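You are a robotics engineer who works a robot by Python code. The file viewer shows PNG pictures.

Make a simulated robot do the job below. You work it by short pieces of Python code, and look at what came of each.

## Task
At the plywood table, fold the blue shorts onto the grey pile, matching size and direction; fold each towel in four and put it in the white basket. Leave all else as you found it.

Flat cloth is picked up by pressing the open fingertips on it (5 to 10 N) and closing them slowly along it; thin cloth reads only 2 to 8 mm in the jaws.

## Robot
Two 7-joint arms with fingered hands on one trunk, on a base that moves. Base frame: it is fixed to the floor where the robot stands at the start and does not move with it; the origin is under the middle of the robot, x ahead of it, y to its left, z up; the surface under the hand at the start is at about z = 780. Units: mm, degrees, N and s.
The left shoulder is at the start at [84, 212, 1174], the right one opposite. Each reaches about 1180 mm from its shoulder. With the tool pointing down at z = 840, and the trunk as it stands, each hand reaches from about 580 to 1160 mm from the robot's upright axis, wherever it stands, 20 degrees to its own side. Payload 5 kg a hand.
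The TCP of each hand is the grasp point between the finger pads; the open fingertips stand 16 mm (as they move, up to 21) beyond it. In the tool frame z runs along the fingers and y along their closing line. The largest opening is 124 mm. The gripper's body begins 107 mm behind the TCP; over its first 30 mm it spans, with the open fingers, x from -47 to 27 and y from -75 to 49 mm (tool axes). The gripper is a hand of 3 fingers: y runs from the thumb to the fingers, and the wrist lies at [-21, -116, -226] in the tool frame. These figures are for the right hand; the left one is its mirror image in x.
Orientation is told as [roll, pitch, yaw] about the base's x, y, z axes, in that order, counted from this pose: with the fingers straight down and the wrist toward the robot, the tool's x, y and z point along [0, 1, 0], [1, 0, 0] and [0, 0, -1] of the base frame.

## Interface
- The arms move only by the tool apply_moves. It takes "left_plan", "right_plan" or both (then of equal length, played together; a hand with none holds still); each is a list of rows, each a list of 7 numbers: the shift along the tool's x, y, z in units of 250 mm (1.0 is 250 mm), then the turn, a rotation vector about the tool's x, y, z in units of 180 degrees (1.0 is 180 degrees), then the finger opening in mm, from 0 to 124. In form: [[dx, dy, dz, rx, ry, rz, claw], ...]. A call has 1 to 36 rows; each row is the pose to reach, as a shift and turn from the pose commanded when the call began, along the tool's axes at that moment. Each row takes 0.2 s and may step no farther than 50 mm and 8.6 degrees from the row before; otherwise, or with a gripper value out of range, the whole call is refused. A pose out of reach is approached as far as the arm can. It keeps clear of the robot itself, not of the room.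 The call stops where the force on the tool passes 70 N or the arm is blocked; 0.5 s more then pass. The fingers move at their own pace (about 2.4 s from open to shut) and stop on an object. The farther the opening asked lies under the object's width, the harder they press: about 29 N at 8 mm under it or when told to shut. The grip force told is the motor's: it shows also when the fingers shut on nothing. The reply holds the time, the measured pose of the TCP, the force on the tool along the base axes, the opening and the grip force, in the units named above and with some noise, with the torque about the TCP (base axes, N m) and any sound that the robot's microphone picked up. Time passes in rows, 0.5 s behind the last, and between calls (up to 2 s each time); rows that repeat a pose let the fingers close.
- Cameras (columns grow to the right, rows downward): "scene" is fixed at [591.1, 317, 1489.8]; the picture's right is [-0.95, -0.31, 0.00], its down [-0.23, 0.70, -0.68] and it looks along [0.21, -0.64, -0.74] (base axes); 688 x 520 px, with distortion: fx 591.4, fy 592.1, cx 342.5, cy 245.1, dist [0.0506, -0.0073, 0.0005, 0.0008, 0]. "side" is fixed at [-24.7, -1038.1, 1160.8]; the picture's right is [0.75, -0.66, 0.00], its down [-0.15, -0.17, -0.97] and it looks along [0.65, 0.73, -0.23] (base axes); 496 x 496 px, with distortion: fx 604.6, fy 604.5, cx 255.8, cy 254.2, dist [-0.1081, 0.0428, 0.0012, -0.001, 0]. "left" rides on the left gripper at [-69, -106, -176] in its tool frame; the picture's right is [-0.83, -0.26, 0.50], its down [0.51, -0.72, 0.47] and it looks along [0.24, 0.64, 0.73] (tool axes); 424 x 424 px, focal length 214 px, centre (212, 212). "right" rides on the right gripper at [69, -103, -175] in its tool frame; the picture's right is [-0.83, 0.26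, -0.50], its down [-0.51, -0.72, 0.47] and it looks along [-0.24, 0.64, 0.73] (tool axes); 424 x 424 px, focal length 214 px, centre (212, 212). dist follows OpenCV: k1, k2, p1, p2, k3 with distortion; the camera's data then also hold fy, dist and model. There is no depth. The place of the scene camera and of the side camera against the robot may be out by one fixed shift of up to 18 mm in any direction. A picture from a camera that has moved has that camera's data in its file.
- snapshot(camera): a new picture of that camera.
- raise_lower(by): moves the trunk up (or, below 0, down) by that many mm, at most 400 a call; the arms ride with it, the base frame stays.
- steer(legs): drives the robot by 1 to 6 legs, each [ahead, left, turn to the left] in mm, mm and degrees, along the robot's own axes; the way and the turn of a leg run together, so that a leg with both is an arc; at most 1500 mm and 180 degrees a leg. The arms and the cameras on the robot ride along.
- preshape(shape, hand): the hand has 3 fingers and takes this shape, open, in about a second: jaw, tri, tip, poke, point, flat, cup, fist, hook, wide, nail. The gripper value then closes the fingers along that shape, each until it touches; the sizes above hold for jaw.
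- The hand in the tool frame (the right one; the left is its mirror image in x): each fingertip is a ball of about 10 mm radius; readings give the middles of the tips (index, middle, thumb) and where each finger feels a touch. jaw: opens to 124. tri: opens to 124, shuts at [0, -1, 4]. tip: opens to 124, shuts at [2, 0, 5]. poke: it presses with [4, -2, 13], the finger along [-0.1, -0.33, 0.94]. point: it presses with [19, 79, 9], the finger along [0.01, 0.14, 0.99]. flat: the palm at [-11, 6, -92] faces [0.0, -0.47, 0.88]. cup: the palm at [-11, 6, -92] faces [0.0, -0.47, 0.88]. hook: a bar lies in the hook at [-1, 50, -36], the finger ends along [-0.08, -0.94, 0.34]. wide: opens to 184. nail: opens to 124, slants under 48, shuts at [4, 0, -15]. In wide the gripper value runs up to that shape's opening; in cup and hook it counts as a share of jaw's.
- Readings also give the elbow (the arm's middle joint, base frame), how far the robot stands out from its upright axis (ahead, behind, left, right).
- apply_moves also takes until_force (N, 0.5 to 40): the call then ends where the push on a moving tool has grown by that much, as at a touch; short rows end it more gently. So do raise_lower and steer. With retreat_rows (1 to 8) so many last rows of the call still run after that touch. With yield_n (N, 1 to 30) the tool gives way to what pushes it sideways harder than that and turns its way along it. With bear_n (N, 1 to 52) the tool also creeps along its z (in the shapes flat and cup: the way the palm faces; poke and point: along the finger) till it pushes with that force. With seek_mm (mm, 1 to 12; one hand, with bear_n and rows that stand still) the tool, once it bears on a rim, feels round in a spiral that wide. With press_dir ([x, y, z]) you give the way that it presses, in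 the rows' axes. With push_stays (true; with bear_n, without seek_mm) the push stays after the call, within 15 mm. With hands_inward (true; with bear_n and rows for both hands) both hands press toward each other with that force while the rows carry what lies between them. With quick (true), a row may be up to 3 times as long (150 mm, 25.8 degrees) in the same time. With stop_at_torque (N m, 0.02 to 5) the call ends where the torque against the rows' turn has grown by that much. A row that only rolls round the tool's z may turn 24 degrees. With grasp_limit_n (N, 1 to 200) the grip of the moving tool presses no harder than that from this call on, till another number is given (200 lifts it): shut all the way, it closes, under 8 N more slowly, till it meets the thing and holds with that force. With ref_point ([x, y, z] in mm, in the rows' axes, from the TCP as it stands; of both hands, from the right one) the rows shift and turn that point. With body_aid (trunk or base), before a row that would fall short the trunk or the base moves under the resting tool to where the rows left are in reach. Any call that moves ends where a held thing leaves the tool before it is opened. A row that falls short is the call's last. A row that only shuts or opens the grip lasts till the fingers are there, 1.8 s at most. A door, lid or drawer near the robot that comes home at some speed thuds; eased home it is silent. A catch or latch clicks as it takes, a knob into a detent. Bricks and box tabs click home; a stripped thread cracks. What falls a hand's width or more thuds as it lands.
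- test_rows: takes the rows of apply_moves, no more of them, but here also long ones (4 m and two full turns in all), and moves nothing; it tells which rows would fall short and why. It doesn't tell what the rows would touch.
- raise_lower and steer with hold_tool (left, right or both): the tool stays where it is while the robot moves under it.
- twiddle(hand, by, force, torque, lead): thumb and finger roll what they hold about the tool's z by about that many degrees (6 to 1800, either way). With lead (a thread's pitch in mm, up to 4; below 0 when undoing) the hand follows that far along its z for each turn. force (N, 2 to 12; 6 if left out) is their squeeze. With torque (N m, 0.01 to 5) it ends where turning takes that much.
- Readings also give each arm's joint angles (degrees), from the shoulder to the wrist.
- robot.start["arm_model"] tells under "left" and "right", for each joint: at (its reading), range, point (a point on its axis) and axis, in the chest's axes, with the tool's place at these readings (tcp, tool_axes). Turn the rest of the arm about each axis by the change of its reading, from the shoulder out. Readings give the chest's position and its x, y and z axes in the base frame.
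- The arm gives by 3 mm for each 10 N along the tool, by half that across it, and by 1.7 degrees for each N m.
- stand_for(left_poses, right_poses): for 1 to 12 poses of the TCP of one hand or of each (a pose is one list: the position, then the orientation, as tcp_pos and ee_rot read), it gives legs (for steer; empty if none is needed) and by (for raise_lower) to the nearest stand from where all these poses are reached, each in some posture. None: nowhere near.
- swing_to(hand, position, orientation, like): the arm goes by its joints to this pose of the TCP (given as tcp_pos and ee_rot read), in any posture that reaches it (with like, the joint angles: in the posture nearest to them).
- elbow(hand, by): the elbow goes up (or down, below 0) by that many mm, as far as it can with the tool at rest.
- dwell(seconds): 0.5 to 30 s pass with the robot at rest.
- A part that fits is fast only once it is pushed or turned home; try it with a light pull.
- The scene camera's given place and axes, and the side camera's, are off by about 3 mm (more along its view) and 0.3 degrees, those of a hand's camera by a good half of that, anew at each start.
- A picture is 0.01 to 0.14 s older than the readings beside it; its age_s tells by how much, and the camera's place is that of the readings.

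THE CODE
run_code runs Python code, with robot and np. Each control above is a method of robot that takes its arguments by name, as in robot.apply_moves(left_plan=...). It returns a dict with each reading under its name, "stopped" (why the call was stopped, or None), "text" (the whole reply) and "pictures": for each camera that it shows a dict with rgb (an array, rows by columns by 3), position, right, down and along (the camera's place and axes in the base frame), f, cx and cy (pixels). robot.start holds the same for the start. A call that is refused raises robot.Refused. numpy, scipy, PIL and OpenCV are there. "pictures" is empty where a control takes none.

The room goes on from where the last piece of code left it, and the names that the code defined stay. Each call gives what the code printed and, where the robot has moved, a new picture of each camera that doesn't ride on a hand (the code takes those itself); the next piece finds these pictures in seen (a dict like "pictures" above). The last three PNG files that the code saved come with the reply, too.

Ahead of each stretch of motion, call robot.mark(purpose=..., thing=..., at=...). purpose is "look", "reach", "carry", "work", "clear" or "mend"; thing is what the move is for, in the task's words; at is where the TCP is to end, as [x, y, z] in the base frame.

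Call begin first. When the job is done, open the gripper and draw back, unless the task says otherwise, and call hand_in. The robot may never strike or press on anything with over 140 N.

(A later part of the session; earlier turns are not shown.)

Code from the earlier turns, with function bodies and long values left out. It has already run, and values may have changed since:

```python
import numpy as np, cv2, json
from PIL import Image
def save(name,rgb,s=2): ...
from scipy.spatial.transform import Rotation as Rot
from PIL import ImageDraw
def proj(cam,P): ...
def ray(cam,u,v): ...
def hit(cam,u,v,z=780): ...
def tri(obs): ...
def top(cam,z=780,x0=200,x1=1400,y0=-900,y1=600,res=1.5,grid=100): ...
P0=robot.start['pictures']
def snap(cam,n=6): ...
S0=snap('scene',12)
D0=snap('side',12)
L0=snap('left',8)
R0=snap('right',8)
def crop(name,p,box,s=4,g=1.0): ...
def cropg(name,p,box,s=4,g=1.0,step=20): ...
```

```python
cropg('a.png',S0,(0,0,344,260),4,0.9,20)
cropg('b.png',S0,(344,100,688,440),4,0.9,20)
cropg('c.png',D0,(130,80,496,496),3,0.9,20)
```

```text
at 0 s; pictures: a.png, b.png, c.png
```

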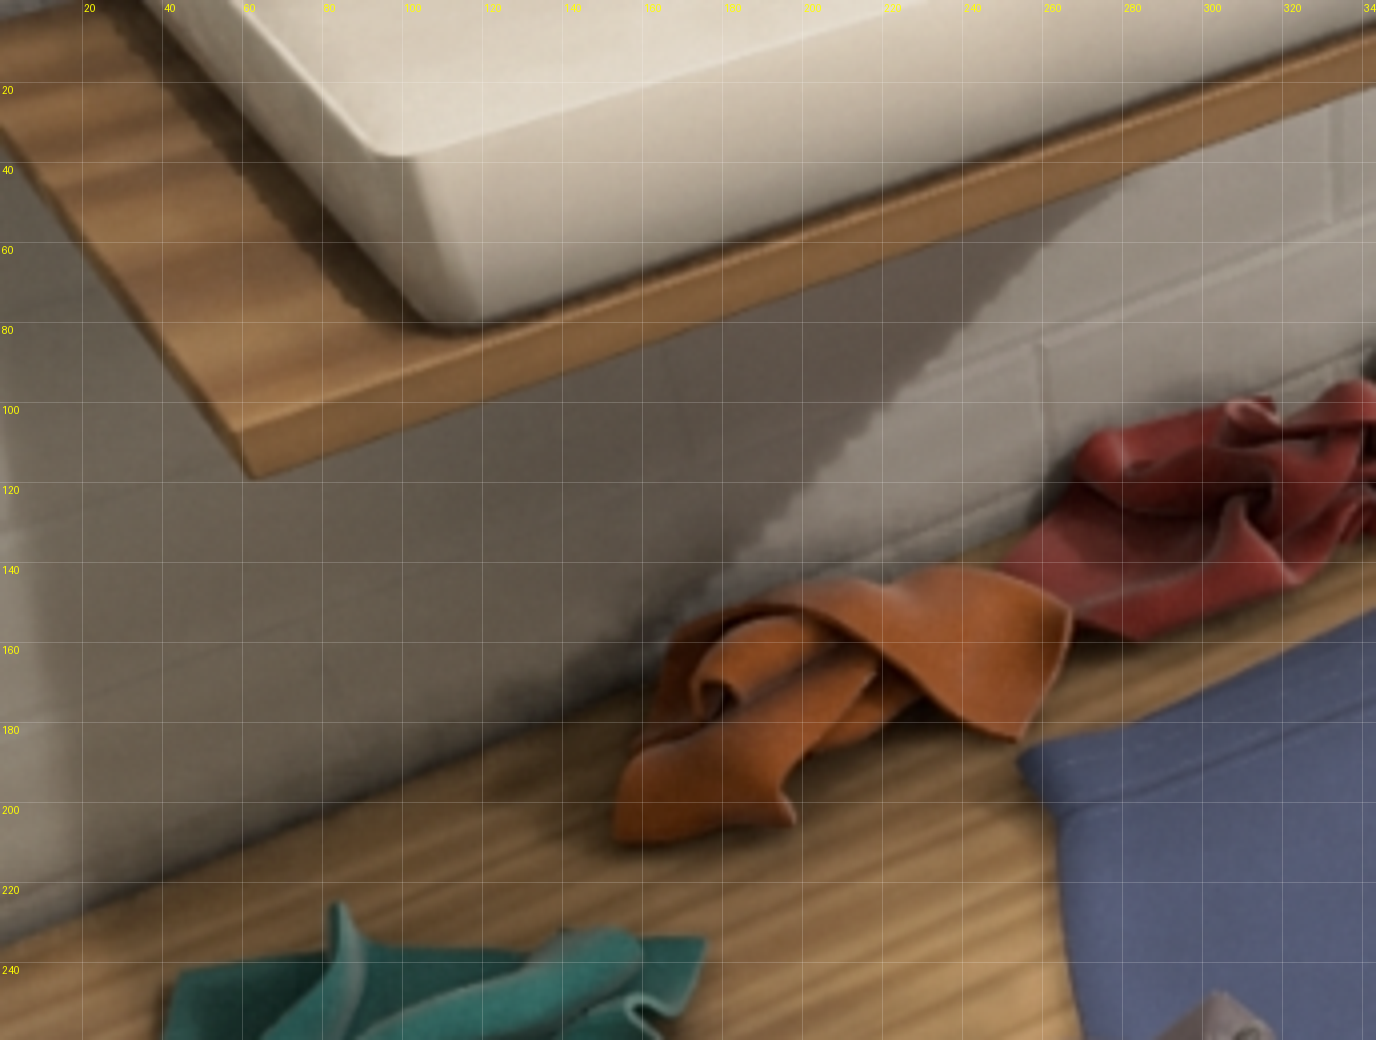

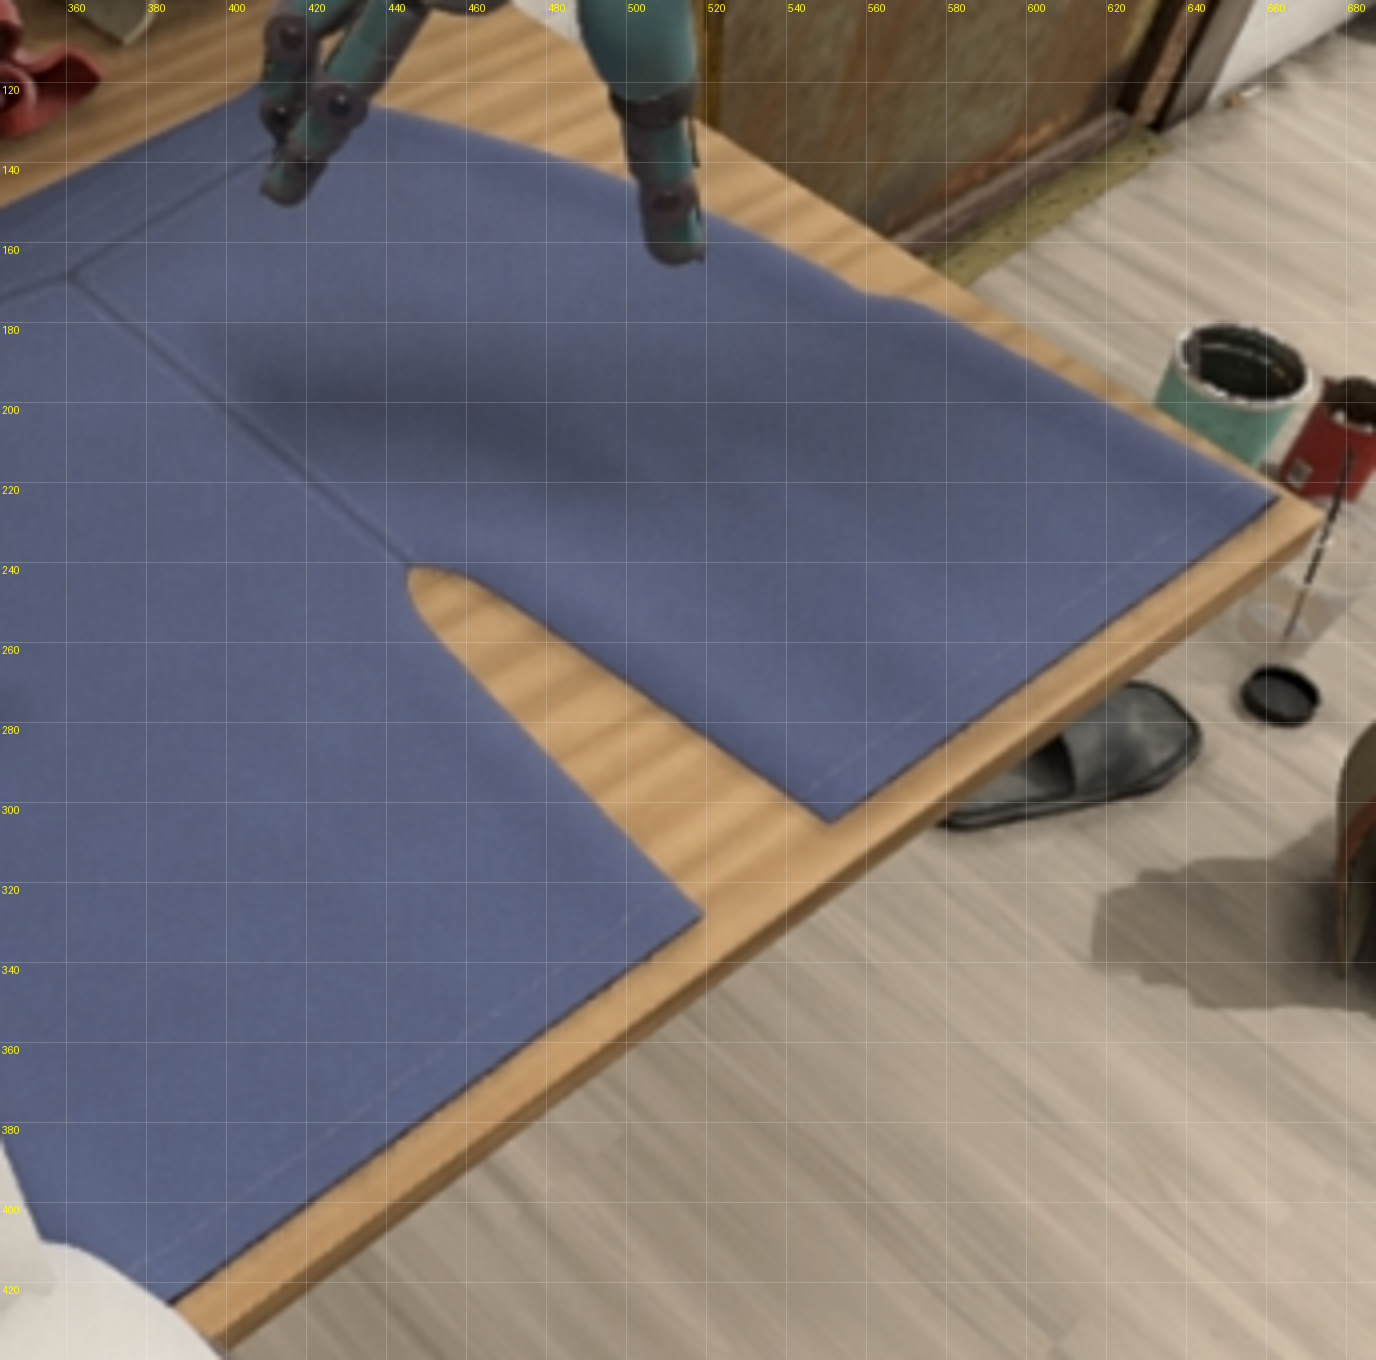

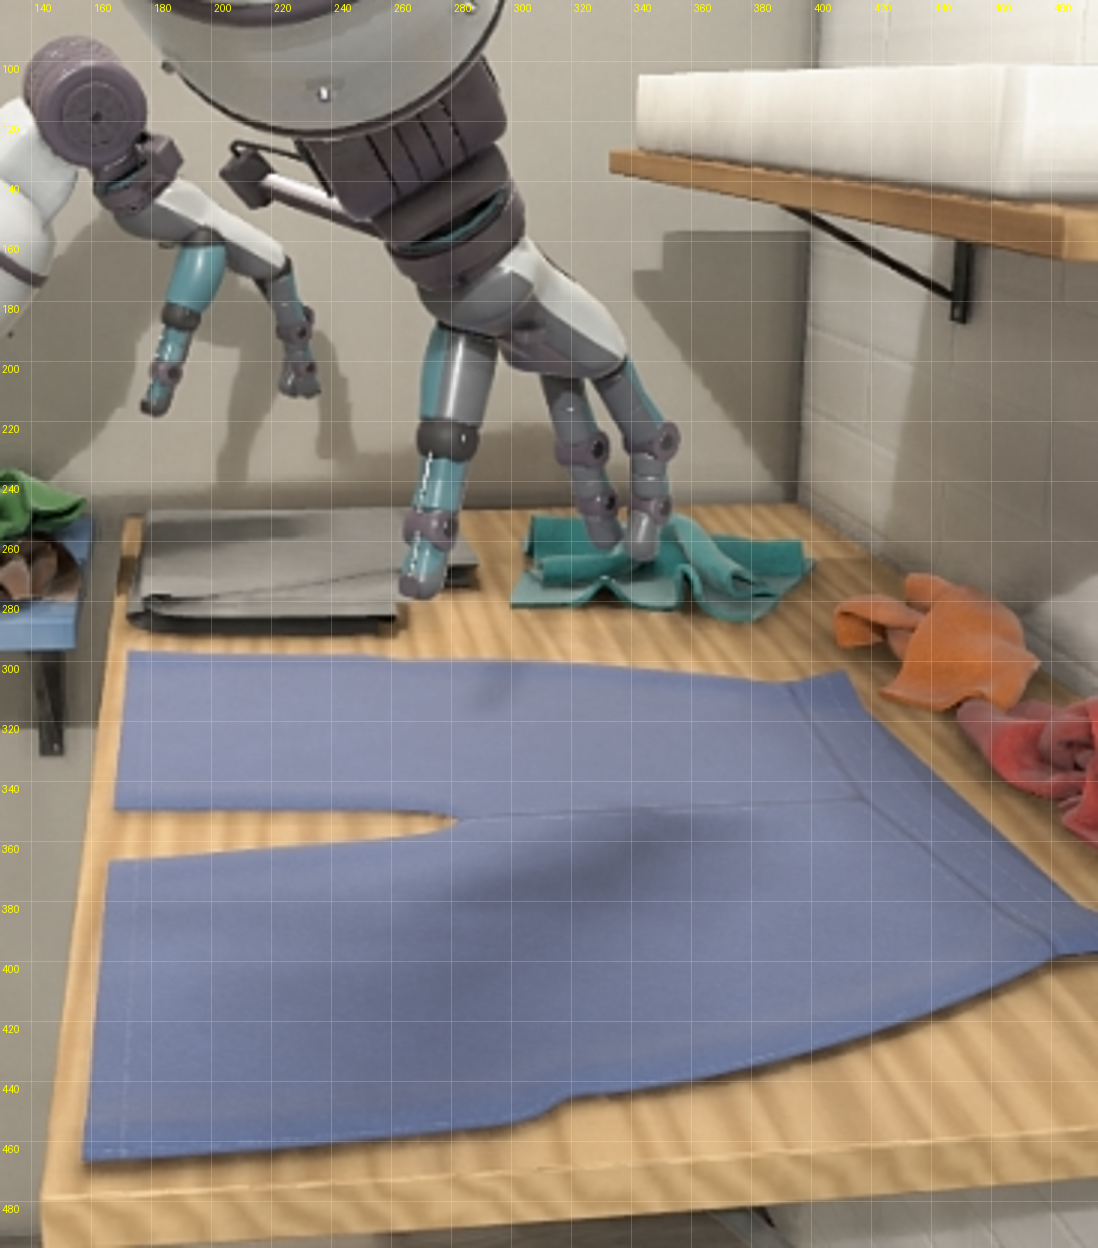

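```python
np.set_printoptions(precision=1,suppress=True,linewidth=160)
pairs={'crotch':((445.8,241),(282.5,352.8)),'waistmid':((360.5,168),(417,346)),'Rhem_out':((663,223.5),(157.3,466.3)),'Rhem_in':((551,305),(166,366.3)),
'Lhem_in':((519.5,327.5),(167.5,349)),'Lwaist':((254,189),(411.5,303)),'tablecorner':((674,228),(143,478)),'shelfL':((58,107),(333,129.5)),'shelfLb':((63,119),(333,136.5)),
'orangecorner':((254,184.5),(423,311)),'thumbR':((511.5,158.5),(270.5,272))}
for k,(a,b) in pairs.items():
    P,e=tri([(S0,*a),(D0,*b)]); print(k,P,e)
# hand cams
print('crotch R', hit(R0,132.5,279,780), 'Lwaist R',hit(R0,207.8,150.5,780))
for nm,l,r in [('teal near corner',(337,171.5),(88,81)),('teal left corner',(238.3,162.5),(74.5,22)),('teal right',(382,89),(169.5,105)),('pile waist R',(299.5,174.5),(68.5,52)),('pile leg1',(372.3,209.8),(48.3,84.2)),('pile leg2',(391,219.8),(44.3,93.8)),('wallcorner',(217,96),(153,21))]:
    P,e=tri([(L0,*l),(R0,*r)]); print(nm,P,e)
print(hit(S0,39,375,783),hit(S0,176,234,783))
```

```text
crotch [ 630.8 -369.7  770.7] [array([1.1, 1.6]), array([ 1.7, -1. ])]
waistmid [ 819.3 -504.4  771.5] [array([0.5, 1.1]), array([ 1. , -0.9])]
Rhem_out [ 292.8 -518.9  772.5] [array([2.4, 1.5]), array([ 3.8, -1. ])]
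Rhem_in [ 455.4 -289.2  770.5] [array([1.9, 1.7]), array([ 2.2, -0.7])]
Lhem_in [ 495.5 -232.8  771.4] [array([1.9, 1.8]), array([ 2. , -0.6])]
Lwaist [ 980.5 -380.7  782.5] [array([0.1, 0.4]), array([ 0.3, -0.2])]
tablecorner [ 273.2 -520.3  766.4] [array([2.6, 1.6]), array([ 4.1, -1. ])]
shelfL [1043.3 -102.  1119.6] [array([0.4, 1. ]), array([ 0.3, -0.4])]
shelfLb [1043.7 -102.3 1103.9] [array([0.4, 1.2]), array([ 0.3, -0.5])]
orangecorner [ 991.3 -403.1  769.6] [array([0.4, 1. ]), array([ 0.7, -0.7])]
thumbR [ 562.9 -410.9  929.8] [array([0.9, 1.4]), array([ 1.4, -0.9])]
crotch R [ 622.1 -379.5  780. ] Lwaist R [ 994.1 -393.1  780. ]
teal near corner [943.  -96.6 782.3] [array([-0.3, -2.6]), array([-1.7,  1.1])]
teal left corner [1092.3   35.4  788.4] [array([-0.4, -2.2]), array([-1.6,  1.3])]
teal right [1046.8 -249.   785.8] [array([-0.1, -2.3]), array([-1.1,  1. ])]
pile waist R [960.4 -43.  803.3] [array([-0.3, -1.8]), array([-1.3,  0.9])]
pile leg1 [847.7 -84.7 802.6] [array([-0.4, -2.9]), array([-2.1,  0.9])]
pile leg2 [826.6 -93.2 798.4] [array([-0.5, -3. ]), array([-2.2,  0.9])]
wallcorner [1439.9  -12.4  774.3] [array([-0.5, -1.5]), array([-0.8,  1.2])]
[1103.8   47.3  783. ] [1058.4 -240.2  783. ]
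at 0 s; pictures: none, as the robot has not moved
```

```python
SHIFT=np.array([-8.,-7.,12.])
def fix(p):
    p=dict(p)
    if 'dist' in p and not p.get('fixed'):
        p['position']=np.asarray(p['position'])+SHIFT; p['fixed']=True
    return p
S0=fix(S0); D0=fix(D0)
a=hit(S0,674,228,780); b=hit(S0,396,433,780); c=hit(L0,139.5,311.5,780); print(a,b,c)
print(np.degrees(np.arctan2(*(b-a)[[1,0]]))-90, np.degrees(np.arctan2(*(c-a)[[1,0]]))-90)
TH=-35.0
RT=Rot.from_euler('z',TH,degrees=True).as_matrix()  # table->base
def B(p): return np.asarray(p,float)@RT.T
def T(p): return np.asarray(p,float)@RT
def topT(cam,z=782,x0=450,x1=1250,y0=-320,y1=880,res=1.0,grid=50,g=0.85):
    xs=np.arange(x1,x0,-res); ys=np.arange(y1,y0,-res)
    X,Y=np.meshgrid(xs,ys,indexing='ij')
    uv=proj(cam,B(np.stack([X,Y,np.full_like(X,z)],-1))).astype(np.float32)
    im=cv2.remap(np.asarray(cam['rgb']).astype(np.uint8),uv[...,0],uv[...,1],cv2.INTER_CUBIC)
    im=(255*(im/255.)**g).astype(np.uint8)
    im=Image.fromarray(im); d=ImageDraw.Draw(im,'RGBA')
    if grid:
        for x in np.arange(np.ceil(x0/grid)*grid,x1,grid):
            r=(x1-x)/res; d.line([(0,r),(im.width,r)],fill=(255,255,255,55)); d.text((2,r),str(int(x)),fill=(255,255,0,255))
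        for y in np.arange(np.ceil(y0/grid)*grid,y1,grid):
            c=(y1-y)/res; d.line([(c,0),(c,im.height)],fill=(255,255,255,55)); d.text((c+1,2),str(int(y)),fill=(255,255,0,255))
    return im
def hT(cam,u,v,z=782): return T(hit(cam,u,v,z))
topT(S0).save('a.png'); topT(L0,z=802,x0=450,x1=1150,y0=300,y1=900,res=0.7).save('b.png'); topT(D0,z=783).save('c.png')
for k,(a,b) in pairs.items():
    P,e=tri([(S0,*a),(D0,*b)]); print(k,T(P))
print('shelf R corner', T(hit(D0,483,147,1131)))
print('Lhem_out',hT(D0,172,296.5,783))
```

```text
[ 269.8 -528.   780. ] [621.5 -31.9 780. ] [882.8 351.6 780. ]
-35.33670329617887 -34.87347607571088
crotch [726.2  48.6 782.7]
waistmid [957.9  46.5 783.5]
Rhem_out [ 534.9 -267.5  784.5]
Rhem_in [536.4  14.  782.5]
Lhem_in [536.9  83.2 783.4]
Lwaist [1019.   240.3  794.5]
tablecorner [ 519.7 -279.8  778.4]
shelfL [ 910.6  504.5 1131.6]
shelfLb [ 911.1  504.6 1115.9]
orangecorner [1040.7  228.1  781.6]
thumbR [694.3 -24.1 941.8]
shelf R corner [ 940.  -161.8 1131. ]
Lhem_out [535.5 376.8 783. ]
at 0 s; pictures: a.png, b.png, c.png
```

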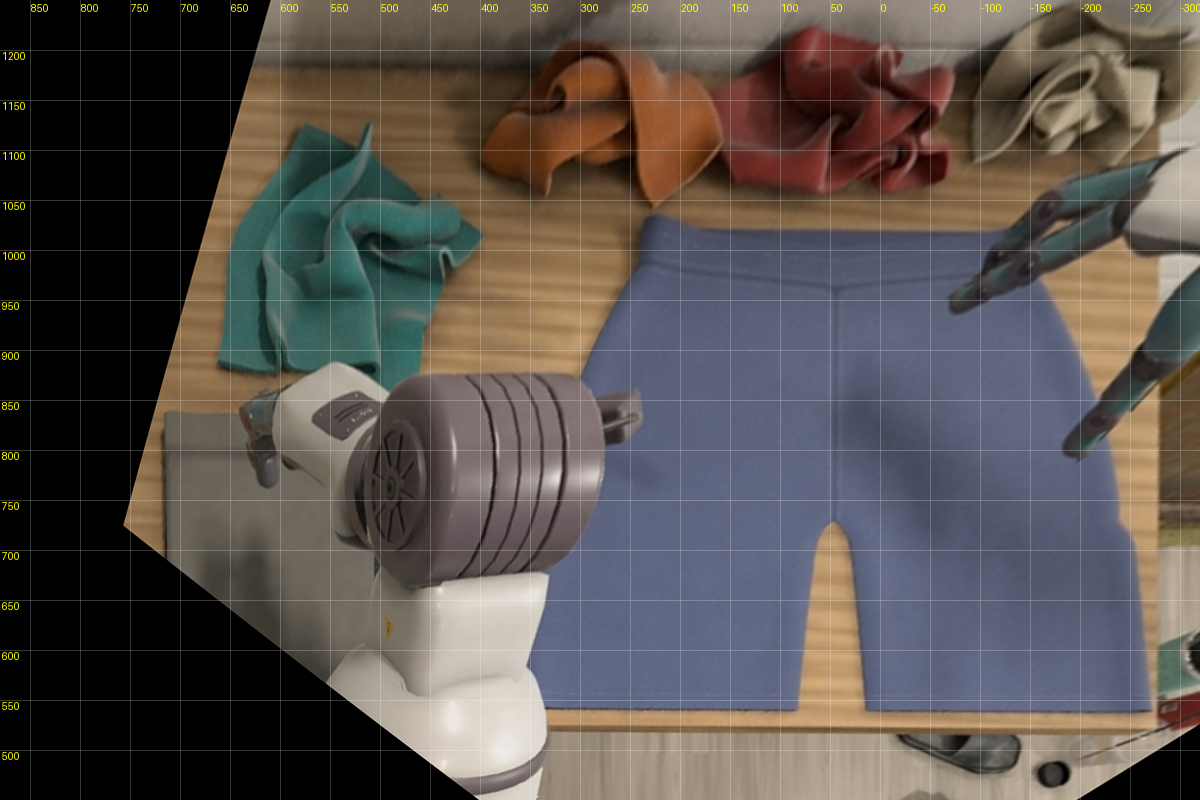

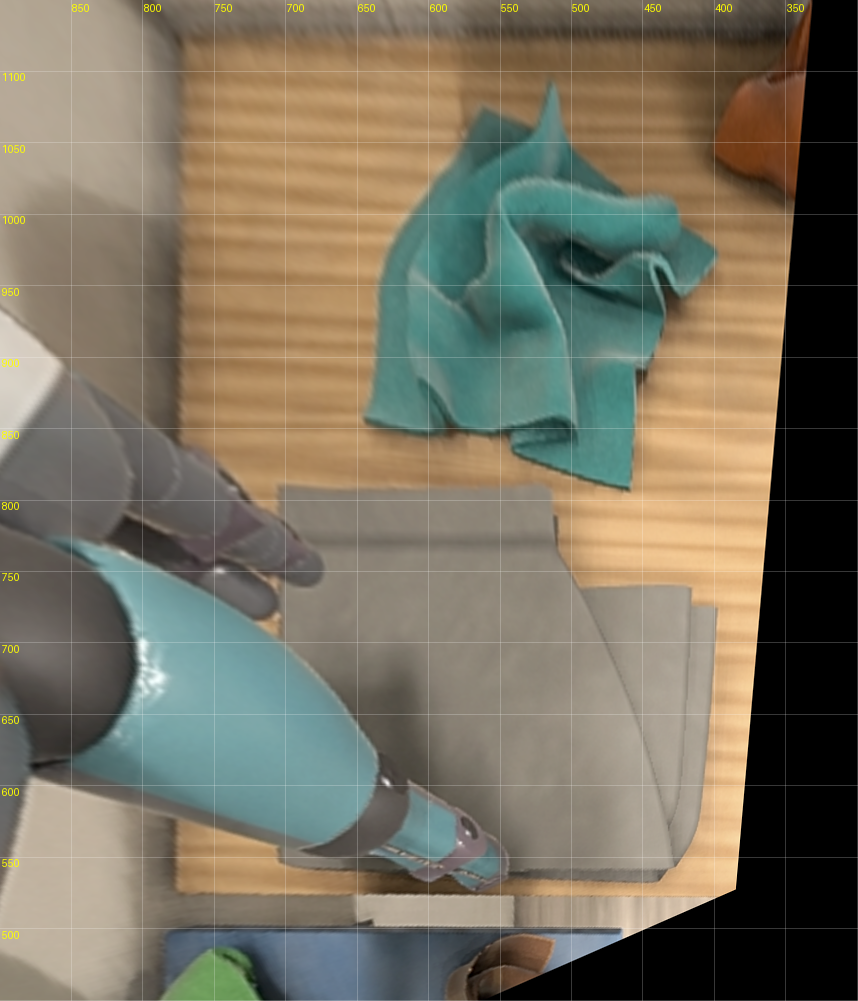

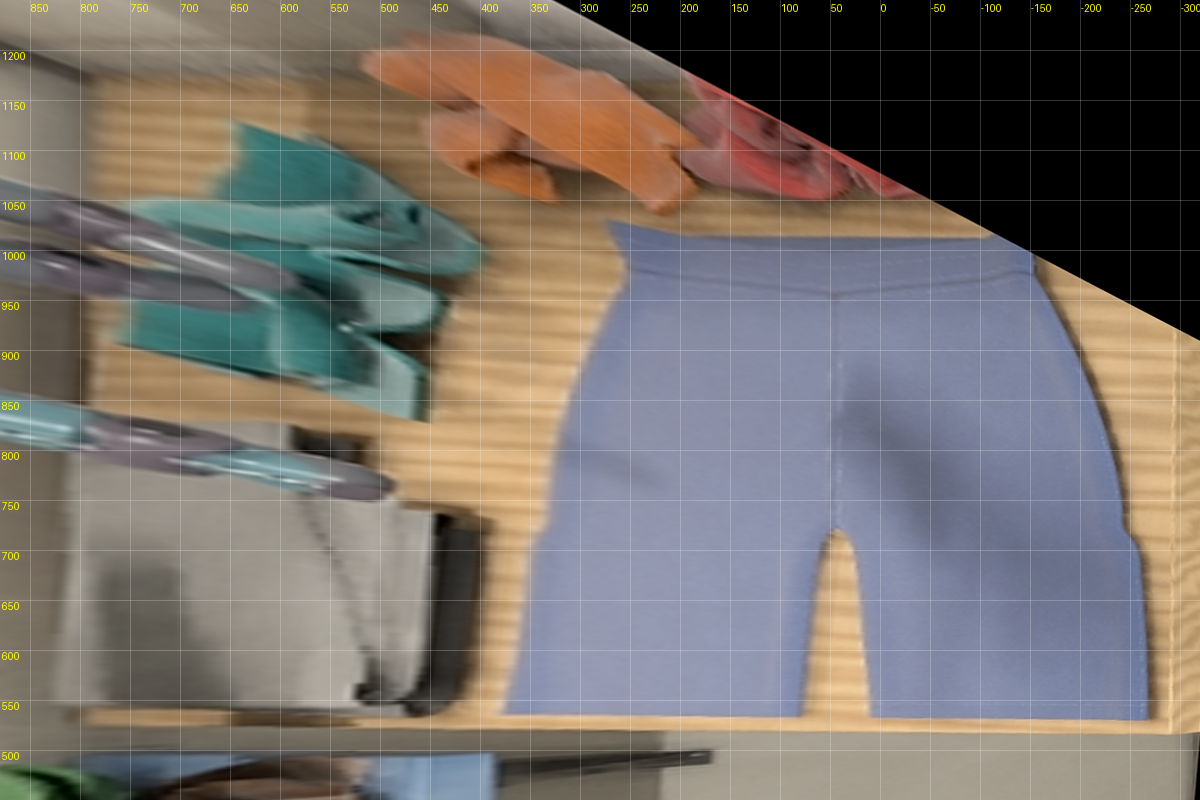

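```python
cropg('a.png',D0,(0,80,180,350),5,0.9,20)
def hplane(cam,u,v,axis,val):
    d=T(ray(cam,u,v)); p=T(cam['position']); return p+d*(val-p[axis])/d[axis]
print('side cam T',T(D0['position']),'scene T',T(S0['position']))
print('wall corner',hplane(D0,395.5,247.5,2,780), 'tableL', hplane(D0,171.5,252,2,780))
print('upper shelf wall end',hplane(D0,103,128,1,800), hplane(D0,103,128,2,1131))
print('upper shelf pts',hplane(D0,88,131,2,1131),hplane(D0,0,132,2,1131))
print('blue',hplane(D0,160,252,2,780),hplane(D0,155,281,2,780),hplane(D0,0,288,2,780))
print('blue L',hplane(L0,130,325,2,780),hplane(L0,319.5,414.5,2,780))
for n,uv in {'can':(650,225),'lid':(663,273),'slipper':(620,290),'thing':(685,340)}.items(): print(n,hplane(S0,*uv,2,0))
print('basket scene', hplane(S0,97,38,2,1195),hplane(S0,112,82,2,1131))
for uv in [(342,104.5),(466,101),(466,146),(496,101.5)]: print(hplane(D0,*uv,0,925))
```

```text
side cam T [ 572.7 -874.9 1172.8] scene T [ 299.8  588.4 1501.8]
wall corner [1179.5  794.6  780. ] tableL [525.4 811.  780. ]
upper shelf wall end [ 352.7  800.  1129.3] [ 361.1  736.4 1131. ]
upper shelf pts [ 358.7  502.7 1131. ] [ 153.9  547.8 1131. ]
blue [492.8 814.8 780. ] [492.7 513.7 780. ] [138.3 493.3 780. ]
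blue L [493.3 806.6 780. ] [495.2 467.3 780. ]
can [  823.8 -1161.8     0. ]
lid [  670.3 -1001.9     0. ]
slipper [ 710. -832.   -0.]
thing [ 483.6 -821.9    0. ]
basket scene [ 903.3  444.9 1195. ] [ 925.9  439.3 1131. ]
[ 925.   486.  1187.2]
[ 925.  -137.5 1187.2]
[ 925.  -145.5 1131.1]
[ 925.  -214.7 1185.9]
at 0 s; pictures: a.png
```

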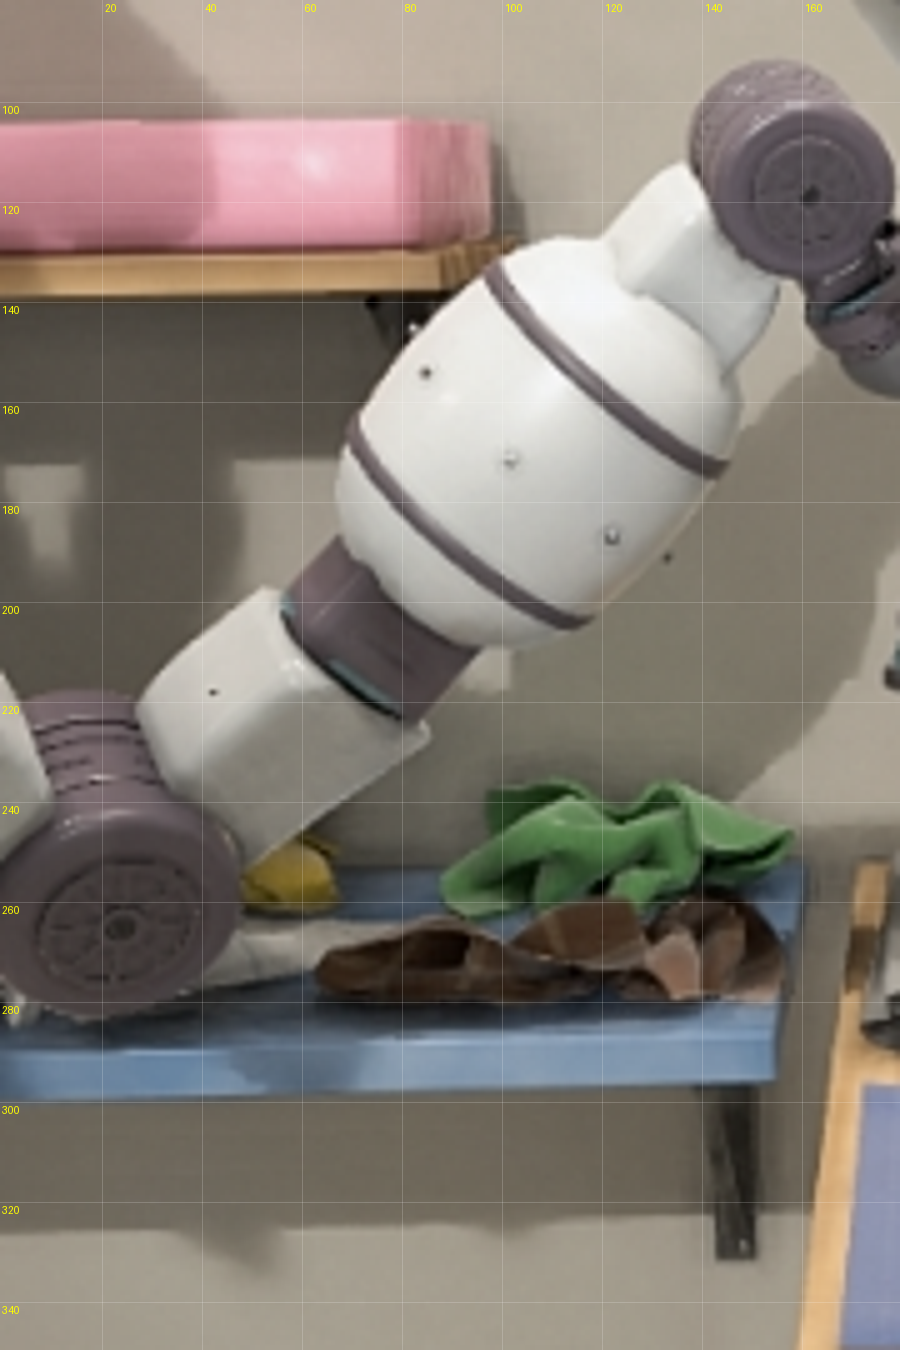

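```python
AM=robot.start['arm_model']
R_0=np.array([[0,1,0],[1,0,0],[0,0,-1.]]).T  # columns tool x,y,z
def rot2R(rpy): return Rot.from_euler('xyz',rpy,degrees=True).as_matrix()@R_0
def R2rot(R): return Rot.from_matrix(R@R_0.T).as_euler('xyz',degrees=True)
def rod(a,t):
    K=np.array([[0,-a[2],a[1]],[a[2],0,-a[0]],[-a[1],a[0],0]]); return np.eye(3)+np.sin(t)*K+(1-np.cos(t))*K@K
MOD={}
for h in AM:
    m=AM[h]; ax=np.array(m['axis']); ax/=np.linalg.norm(ax,axis=1)[:,None]
    U,_,V=np.linalg.svd(np.array(m['tool_axes']).T)
    MOD[h]=dict(at=np.array(m['at']),pt=np.array(m['point']),ax=ax,tcp=np.array(m['tcp']),R=U@V,rng=np.array(m['range']))
def fk(h,q,chest):
    m=MOD[h]; R=chest[1].copy(); t=chest[0].copy(); pts=[]; axs=[]
    for i in range(7):
        pts.append(R@m['pt'][i]+t); axs.append(R@m['ax'][i])
        Ri=rod(m['ax'][i],np.radians(q[i]-m['at'][i]))
        t=t+R@(m['pt'][i]-Ri@m['pt'][i]); R=R@Ri
    return R@m['tcp']+t,R@m['R'],np.array(pts),np.array(axs)
def chest_of(r): return (np.array(r['chest position'],float),np.array(r['chest axes'],float).T)
ST=robot.start
for h in ['left','right']:
    p,R,pts,_=fk(h,ST[h+'_joint angles'],chest_of(ST)); print(p,R2rot(R),'\n',pts)
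def ik(h,p,R,q0,chest,qn=None,it=60,kn=0.0):
    q=np.array(q0,float); rng=MOD[h]['rng']
    for i in range(it):
        pp,RR,pts,axs=fk(h,q,chest)
        e=np.r_[(p-pp)/300,Rot.from_matrix(R@RR.T).as_rotvec()]
        J=np.vstack([np.cross(axs,pp-pts).T/300,axs.T])
        Jp=J.T@np.linalg.inv(J@J.T+1e-4*np.eye(6))
        dq=Jp@e
        if qn is not None and i<it-8: dq+=(np.eye(7)-Jp@J)@np.radians(qn-q)*kn
        n=np.abs(dq).max()
        if n>0.3: dq*=0.3/n
        q=np.clip(q+np.degrees(dq),rng[:,0]+1,rng[:,1]-1)
        if n<1e-4: break
    pp,RR,pts,axs=fk(h,q,chest)
    return q,np.linalg.norm(p-pp),np.degrees(Rot.from_matrix(R@RR.T).magnitude()),pts
def RTt(roll=0,pitch=0,yaw=0):  # orientation given in table frame -> base matrix
    return RT@rot2R([roll,pitch,yaw])
def chest_at(X,Y,hd,ch=None):
    # chest for a robot standing at table-frame X,Y with table-frame heading hd
    c=ch or (np.array([64.6,0,1184.7]),chest_of(ST)[1])
    Rz=Rot.from_euler('z',hd+TH,degrees=True).as_matrix()
    return (B([X,Y,0])+Rz@c[0],Rz@c[1])
def postures(h,pT,R,chest,n=40,seed=0):
    rs=np.random.RandomState(seed); out=[]; rng=MOD[h]['rng']
    for i in range(n):
        q0=rng[:,0]+(rng[:,1]-rng[:,0])*(0.15+0.7*rs.rand(7))
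        q,e,a,pts=ik(h,B(pT),R,q0,chest)
        if e<1 and a<1: out.append((q,T(pts[3]),min((q-rng[:,0]).min(),(rng[:,1]-q).min())))
    return sorted(out,key=lambda o:o[1][2])
for q,e,m in postures('left',[560,340,795],RTt(),chest_at(0,0,35))[::2]: print(q,e,round(m))
r=robot.test_rows(right_plan=[[0,0,0.5,0,0,0,60]]); print(r)
```

```text
[820.9  96.3 939.6] [0.1 0.2 0.1] 
 [[  83.5  128.1 1174.2]
 [  83.5  211.9 1174.2]
 [ 182.4  243.8 1075.2]
 [ 438.9  303.9  865.3]
 [ 544.7  247.1  948.2]
 [ 705.9  117.  1165.6]
 [ 738.8  117.1 1121.6]]
[ 621.8 -420.1  945. ] [-0.2 -0.1 -0.2] 
 [[  83.5 -127.8 1174.2]
 [  83.5 -211.5 1174.2]
 [  95.6 -344.1 1227.8]
 [ 158.7 -653.7 1344.5]
 [ 285.5 -603.6 1292.8]
 [ 505.7 -440.  1170.5]
 [ 538.8 -440.4 1126.6]]
[  47.2  -11.1  -14.8  117.3    5.4 -100.2  -17.1] [134.1 228.6 733.2] 12
[ 52.8   4.1 -25.7 117.3  17.3 -96.7   0.2] [101.2 352.4 740.2] 18
[  45.   -22.    -7.7  117.3   -3.1 -100.4  -29.2] [162.8 148.3 752.6] 1
[ 57.1  11.6 -32.3 117.3  23.  -93.5   8.9] [ 89.5 416.2 760.7] 21
[ 60.5  16.5 -37.2 117.3  26.6 -90.9  14.7] [ 84.1 457.7 781.1] 24
[ 69.1  25.2 -48.5 117.3  33.  -84.5  25.7] [ 79.7 533.3 836.5] 27
[ 70.9  26.5 -50.7 117.3  33.9 -83.3  27.6] [ 79.9 544.8 847.6] 27
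[ 74.8  29.1 -55.6 117.3  35.9 -80.6  31.5] [ 81.2 568.2 873.2] 27
[  77.4   30.6  -58.7  117.3 -143.    78.9 -146.2] [ 82.5 581.5 889.9] 21
[ 85.1  33.9 -67.9 117.3  39.7 -74.   40.1] [ 88.7 612.5 938.1] 27
[ 113.6   36.2 -100.9  117.4 -135.3   57.  -119.5] [ 128.7  659.  1110.7] 27
{'stopped': None, 'text': 'every row is in reach\nright fingertips at the last pose, as now bent (base frame): [[693.0, -411.0, 817.0], [694.0, -436.0, 816.0], [550.0, -420.0, 818.0]]', 'every row is in reach': '', 'right fingertips at the last pose, as now bent (base frame)': [[693.0, -411.0, 817.0], [694.0, -436.0, 816.0], [550.0, -420.0, 818.0]], 'pictures': {}}
at 0 s; pictures: scene, side
```

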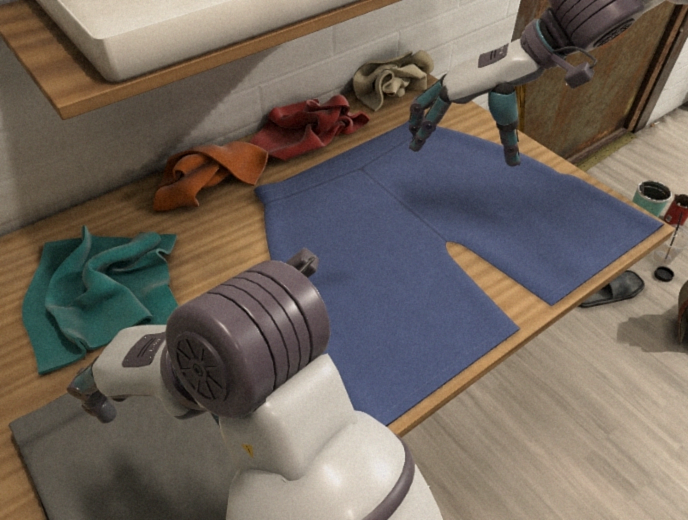

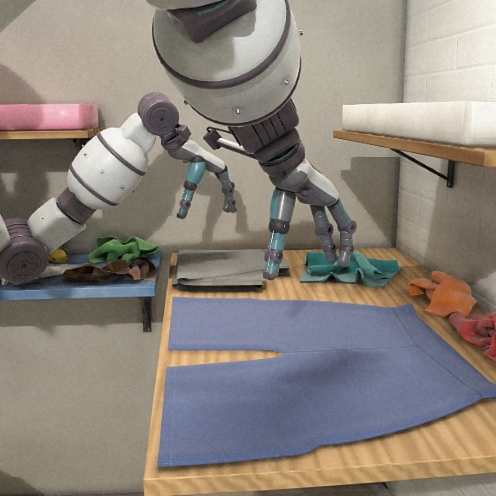

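```python
from scipy.spatial.transform import Slerp
BOX={'shelf':([908,-150,1114],[1180,506,1133]),'basket':([915,-145,1131],[1175,460,1192]),'table':([520,-282,740],[1180,805,780]),
'backwall':([1180,-2000,0],[1500,2000,2500]),'leftwall':([-2000,800,0],[2000,1200,2500]),'upL':([-700,505,1114],[362,800,1192]),'blue':([-700,465,740],[497,800,850])}
def boxd(P,b):
    d=np.maximum(np.maximum(np.array(b[0])-P,P-np.array(b[1])),0); return np.linalg.norm(d,axis=-1)
def hand_sph(h,p,R):
    sx=1 if h=='right' else -1
    L=[([-21*sx,-116,-226],68),([-21*sx,-83,-182],50),([-15*sx,-45,-135],42),([-10*sx,-5,-115],38),([-8*sx,30,-92],32),([69*sx,-104,-180],30),([0,45,-50],25),([0,-50,-70],25)]
    return [(p+R@np.array(a,float),r) for a,r in L]
def spheres(h,q,chest):
    p,R,pts,axs=fk(h,q,chest); s,e,w=pts[1],pts[3],pts[5]; L=[]
    for t in (0.3,0.5,0.7,0.85): L.append((s+(e-s)*t,78))
    L.append((e,68))
    for t,r in ((0.2,62),(0.4,70),(0.55,80),(0.7,76),(0.85,55)): L.append((e+(w-e)*t,r))
    L+=hand_sph(h,p,R)
    return np.array([a for a,r in L]),np.array([r for a,r in L])
def room_clear(h,q,chest):
    P,r=spheres(h,q,chest); PT=T(P); out={}
    for k,b in BOX.items():
        d=boxd(PT,b)-r
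        if k=='table': d=d[:-2]
        out[k]=d.min()
    k=min(out,key=out.get); return k,round(out[k])
def arm_clear(ql,qr,chest):
    a,ra=spheres('left',ql,chest); b,rb=spheres('right',qr,chest)
    return round((np.linalg.norm(a[:,None]-b[None],axis=-1)-ra[:,None]-rb[None]).min())
def margin(h,q):
    rng=MOD[h]['rng']; return round(min((q-rng[:,0]).min(),(rng[:,1]-q).min()))
def interp(way,step=30,astep=6):
    out=[way[0]]
    for (p0,R0_),(p1,R1) in zip(way[:-1],way[1:]):
        n=int(max(1,np.ceil(np.linalg.norm(p1-p0)/step),np.ceil(np.degrees(Rot.from_matrix(R1@R0_.T).magnitude())/astep)))
        sl=Slerp([0,1],Rot.from_matrix([R0_,R1]))
        for i in range(1,n+1): out.append((p0+(p1-p0)*i/n,sl(i/n).as_matrix()))
    return out
def foldpath(p0,p1,H,roll0,roll1,n=16,pitch=0):
    out=[]
    for i in range(n+1):
        s=i/n; a=np.pi*s; p=np.array(p0,float)+(np.array(p1,float)-p0)*(1-np.cos(a))/2; p[2]+=H*np.sin(a)
        out.append((B(p),RTt(roll0+(roll1-roll0)*s,pitch*np.sin(a),0)))
    return out
# sign check: positive roll -> fingers point toward +Y ?
print(T(RTt(40,0,0)[:,2]),T(RTt(0,-30,0)[:,2]))
for st in [(0,0,35),(-60,-200,35),(-60,-200,25),(-100,-150,20)]:
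    ch=chest_at(*st); print('stance',st)
    pl=foldpath([575,345,795],[575,-255,810],200,0,40); pr=foldpath([950,235,795],[950,-145,810],110,0,40,pitch=-15)
    QR=[]; q=np.array(ST['right_joint angles'])
    for p,R in pr:
        q,e,a,pts=ik('right',p,R,q,ch); QR.append(q)
    print(' right',min(margin('right',q) for q in QR),min((room_clear('right',q,ch) for q in QR),key=lambda o:o[1]),QR[0],QR[-1])
    for q0,el,m in postures('left',T(pl[0][0]),pl[0][1],ch,30)[::3]:
        if abs(q0[4])>110: continue
        q=q0; QL=[]; err=0
        for p,R in pl:
            q,e,a,pts=ik('left',p,R,q,ch); QL.append(q); err=max(err,e)
        print('  left',q0.round(),el.round(),'end el',T(pts[3]).round(),'err',round(err),'m',min(margin('left',q) for q in QL),min((room_clear('left',q,ch) for q in QL),key=lambda o:o[1]),'arms',min(arm_clear(a,b,ch) for a,b in zip(QL,QR)))
```

```text
[ 0.   0.6 -0.8] [ 0.5  0.  -0.9]
stance (0, 0, 35)
 right 1 ('shelf', 48) [-40.2 146.   37.2  81.1  68.1 -47.3  98.1] [ -8.8  88.1  16.7  90.1 106.8 -14.9  32.8]
  left [ 49. -12. -14. 115.   5. -99. -17.] [145. 233. 738.] end el [175. 121. 765.] err 279 m 1 ('table', -38) arms 100
  left [  47.  -22.   -7.  115.   -3. -100.  -29.] [172. 155. 757.] end el [175. 121. 765.] err 279 m 1 ('table', -38) arms 100
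  left [ 60.  13. -35. 115.  25. -91.  11.] [ 98. 438. 775.] end el [294. 205. 845.] err 288 m 1 ('blue', -47) arms 36
  left [ 72.  26. -51. 115.  34. -83.  27.] [ 90. 543. 851.] end el [294. 205. 845.] err 288 m 1 ('blue', -67) arms 36
  left [ 91.  34. -74. 115.  42. -70.  43.] [103. 625. 970.] end el [294. 205. 845.] err 288 m 1 ('table', -42) arms 36
stance (-60, -200, 35)
 right 1 ('shelf', -3) [-65.  146.   84.2  47.3  54.2 -64.9  74.6] [-65.  109.   73.2  83.3  69.6 -15.8  78.9]
  left [ 65.  -2.  -4.  93.  19. -93. -24.] [132. 173. 792.] end el [261.  24. 876.] err 46 m 1 ('table', 49) arms 79
  left [ 68.  15. -22.  93.  34. -84.  -8.] [ 72. 285. 820.] end el [317.  63. 969.] err 45 m 1 ('table', 57) arms 40
  left [ 67. -22.  18.  93.  -3. -96. -46.] [218.  47. 830.] end el [261.  24. 876.] err 46 m 1 ('table', 49) arms 79
  left [ 74.  25. -36.  93.  44. -76.   2.] [ 43. 355. 869.] end el [317.  63. 969.] err 45 m 1 ('blue', 40) arms 40
stance (-60, -200, 25)
 right 1 ('shelf', -15) [-65.  146.   85.6  51.8  51.1 -68.6  77.2] [-65.  123.3  74.2  78.   73.9 -17.   74.4]
  left [ 61.   2.   8.  99.  18. -96. -26.] [153. 161. 775.] end el [220. -62. 807.] err 24 m 1 ('table', 75) arms 48
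  left [ 70. -22.  34.  99.  -8. -98. -54.] [268.  10. 840.] end el [220. -62. 807.] err 24 m 1 ('table', 75) arms 48
  left [ 67.  37. -28.  99.  46. -76.   5.] [ 42. 381. 873.] end el [ 391.   49. 1063.] err 0 m 1 ('blue', 18) arms 45
  left [ 73.  43. -39.  99.  51. -70.  11.] [ 31. 418. 918.] end el [ 391.   49. 1063.] err 0 m 1 ('blue', 15) arms 45
stance (-100, -150, 20)
 right 1 ('shelf', -7) [-65.  146.   85.8  50.2  51.7 -66.4  73.4] [-65.  131.   73.8  65.8 105.4 -17.   41.8]
  left [ 60.   5.   5. 100.  17. -95. -20.] [130. 206. 771.] end el [244. -23. 851.] err 23 m 1 ('table', 75) arms 32
  left [ 69. -22.  34. 100. -10. -97. -51.] [241.  28. 835.] end el [244. -23. 851.] err 23 m 1 ('table', 75) arms 32
  left [ 66.  35. -26. 100.  42. -78.   9.] [ 48. 411. 861.] end el [ 367.   46. 1052.] err 1 m 1 ('blue', -14) arms 21
  left [ 67.  38. -29. 100.  43. -76.  11.] [ 45. 425. 876.] end el [ 367.   46. 1052.] err 0 m 1 ('blue', -21) arms 21
  left [ 74.  45. -42. 100.  49. -69.  18.] [ 38. 467. 929.] end el [ 367.   46. 1052.] err 0 m 1 ('blue', 11) arms 21
  left [ 91.  53. -68. 100.  55. -57.  29.] [  41.  513. 1028.] end el [ 368.   46. 1056.] err 0 m 1 ('upL', -31) arms 21
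at 0 s; pictures: none, as the robot has not moved
```

```python
def swivel_ik(h,p,R,chest,q0,psi):
    # IK with wanted elbow swivel psi (deg; 0 = elbow straight down, + = outward)
    q=np.array(q0,float); rng=MOD[h]['rng']; sg=1 if h=='left' else -1
    for i in range(40):
        pp,RR,pts,axs=fk(h,q,chest); s,e,w=pts[1],pts[3],pts[5]
        n=(w-s)/np.linalg.norm(w-s); dn=np.array([0,0,-1.]); dn=dn-n*(dn@n); dn/=np.linalg.norm(dn); out=sg*np.cross(n,dn)
        v=e-s; v=v-n*(v@n); cur=np.arctan2(v@out,v@dn); rad=max(np.linalg.norm(v),20)
        tdir=-np.sin(cur)*dn+np.cos(cur)*out
        Je=np.zeros(7); Je[:3]=np.cross(axs[:3],e-pts[:3])@tdir/rad
        J=np.vstack([np.cross(axs,pp-pts).T/300,axs.T,0.1*Je])
        er=np.r_[(p-pp)/300,Rot.from_matrix(R@RR.T).as_rotvec(),0.1*(np.radians(psi)-cur)]
        dq=np.linalg.solve(J.T@J+1e-5*np.eye(7),J.T@er); m=np.abs(dq).max()
        if m>0.3: dq*=0.3/m
        q=np.clip(q+np.degrees(dq),rng[:,0]+1,rng[:,1]-1)
        if m<2e-4: break
    pp,RR,pts,axs=fk(h,q,chest)
    return q,np.linalg.norm(p-pp)+5*np.degrees(Rot.from_matrix(R@RR.T).magnitude()),pts
QN=np.array([70,25,-35,95,35,-75,10.])
print(swivel_ik('left',B([575,345,795]),RTt(),chest_at(0,0,35),QN,40)[0], swivel_ik('right',B([950,235,795]),RTt(),chest_at(0,0,35),QN,40)[0])
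def chest_model(dz,pitch=31.6,x=64.6): return (np.array([x,0,1184.7+dz]),Rot.from_euler('y',pitch,degrees=True).as_matrix())
def evalpath(h,path,ch,psis):
    res=[]
    for psi in psis:
        q=QN; Q=[]; err=0
        for p,R in path:
            q,e,pts=swivel_ik(h,p,R,ch,q,psi); Q.append(q); err=max(err,e)
        res.append((psi,Q,err,min(margin(h,q) for q in Q),min((room_clear(h,q,ch) for q in Q),key=lambda o:o[1])))
    return res
pl=foldpath([575,345,795],[575,-255,810],200,0,40,n=8); pr=foldpath([950,235,795],[950,-145,810],110,0,40,pitch=-15,n=8)
for dz in (0,150):
  for st in [(-40,-200,35),(0,-250,30),(0,-150,15),(0,-300,45)]:
    ch=chest_at(*st,ch=chest_model(dz)); print('stance',st,dz)
    a=evalpath('left',pl,ch,[20,45,70]); b=evalpath('right',pr,ch,[45,75,105])
    for o in a: print('  L',o[0],round(o[2]),o[3],o[4],'arms',[min(arm_clear(x,y,ch) for x,y in zip(o[1],oo[1])) for oo in b])
    for o in b: print('  R',o[0],round(o[2]),o[3],o[4])
```

```text
[ 66.9  21.4 -44.4 115.   31.2 -86.2  21.1] [ 75.6  28.9 -27.6  81.1  12.5 -87.8  50.4]
stance (-40, -200, 35) 0
  L 20 92 1 ('table', 28) arms [3, 57, 64]
  L 45 85 1 ('blue', 31) arms [-5, 31, 43]
  L 70 37 1 ('upL', 20) arms [-1, 29, 35]
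  R 45 0 34 ('shelf', 48)
  R 75 0 39 ('shelf', 48)
  R 105 0 32 ('shelf', 48)
stance (0, -250, 30) 0
  L 20 119 1 ('table', 75) arms [4, 40, 51]
  L 45 143 1 ('blue', 57) arms [-2, 28, 41]
  L 70 87 1 ('upL', 40) arms [2, 38, 52]
  R 45 0 21 ('shelf', 48)
  R 75 0 25 ('shelf', 48)
  R 105 0 24 ('shelf', 48)
stance (0, -150, 15) 0
  L 20 203 1 ('blue', 63) arms [-18, 10, 21]
  L 45 240 1 ('blue', -33) arms [-60, -22, -3]
  L 70 163 1 ('upL', -6) arms [-40, 3, 33]
  R 45 0 13 ('shelf', 48)
  R 75 0 16 ('shelf', 48)
  R 105 0 16 ('shelf', 48)
stance (0, -300, 45) 0
  L 20 44 1 ('table', 75) arms [-1, 33, 65]
  L 45 57 1 ('table', 75) arms [-1, 33, 52]
  L 70 14 1 ('table', 75) arms [-1, 33, 52]
  R 45 0 35 ('shelf', 48)
  R 75 0 40 ('shelf', 48)
  R 105 0 26 ('shelf', 48)
stance (-40, -200, 35) 150
  L 20 5 1 ('table', 73) arms [222, 38, 76]
  L 45 0 2 ('table', 75) arms [232, 38, 76]
  L 70 38 1 ('upL', 9) arms [237, 38, 76]
  R 45 2814 1 ('table', 553)
  R 75 1925 1 ('shelf', 53)
  R 105 343 1 ('shelf', 46)
stance (0, -250, 30) 150
  L 20 0 5 ('table', 75) arms [1, 68, 40]
  L 45 11 1 ('table', 75) arms [1, 66, 40]
  L 70 0 2 ('upL', 37) arms [1, 68, 40]
  R 45 561 1 ('table', 30)
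  R 75 2336 1 ('shelf', 48)
  R 105 2268 1 ('table', -32)
stance (0, -150, 15) 150
  L 20 39 1 ('table', 75) arms [-39, 35, 61]
  L 45 96 1 ('blue', 67) arms [-39, 19, 41]
  L 70 62 1 ('upL', -57) arms [-39, 34, 58]
  R 45 2040 1 ('table', -22)
  R 75 2207 1 ('table', -23)
  R 105 2198 1 ('table', -65)
stance (0, -300, 45) 150
  L 20 0 7 ('table', 75) arms [1, 171, 88]
  L 45 0 7 ('table', 75) arms [1, 228, 88]
  L 70 0 4 ('table', 75) arms [1, 244, 88]
  R 45 2229 1 ('table', -32)
  R 75 2740 1 ('table', 293)
  R 105 1517 1 ('shelf', 48)
at 0 s; pictures: none, as the robot has not moved
```

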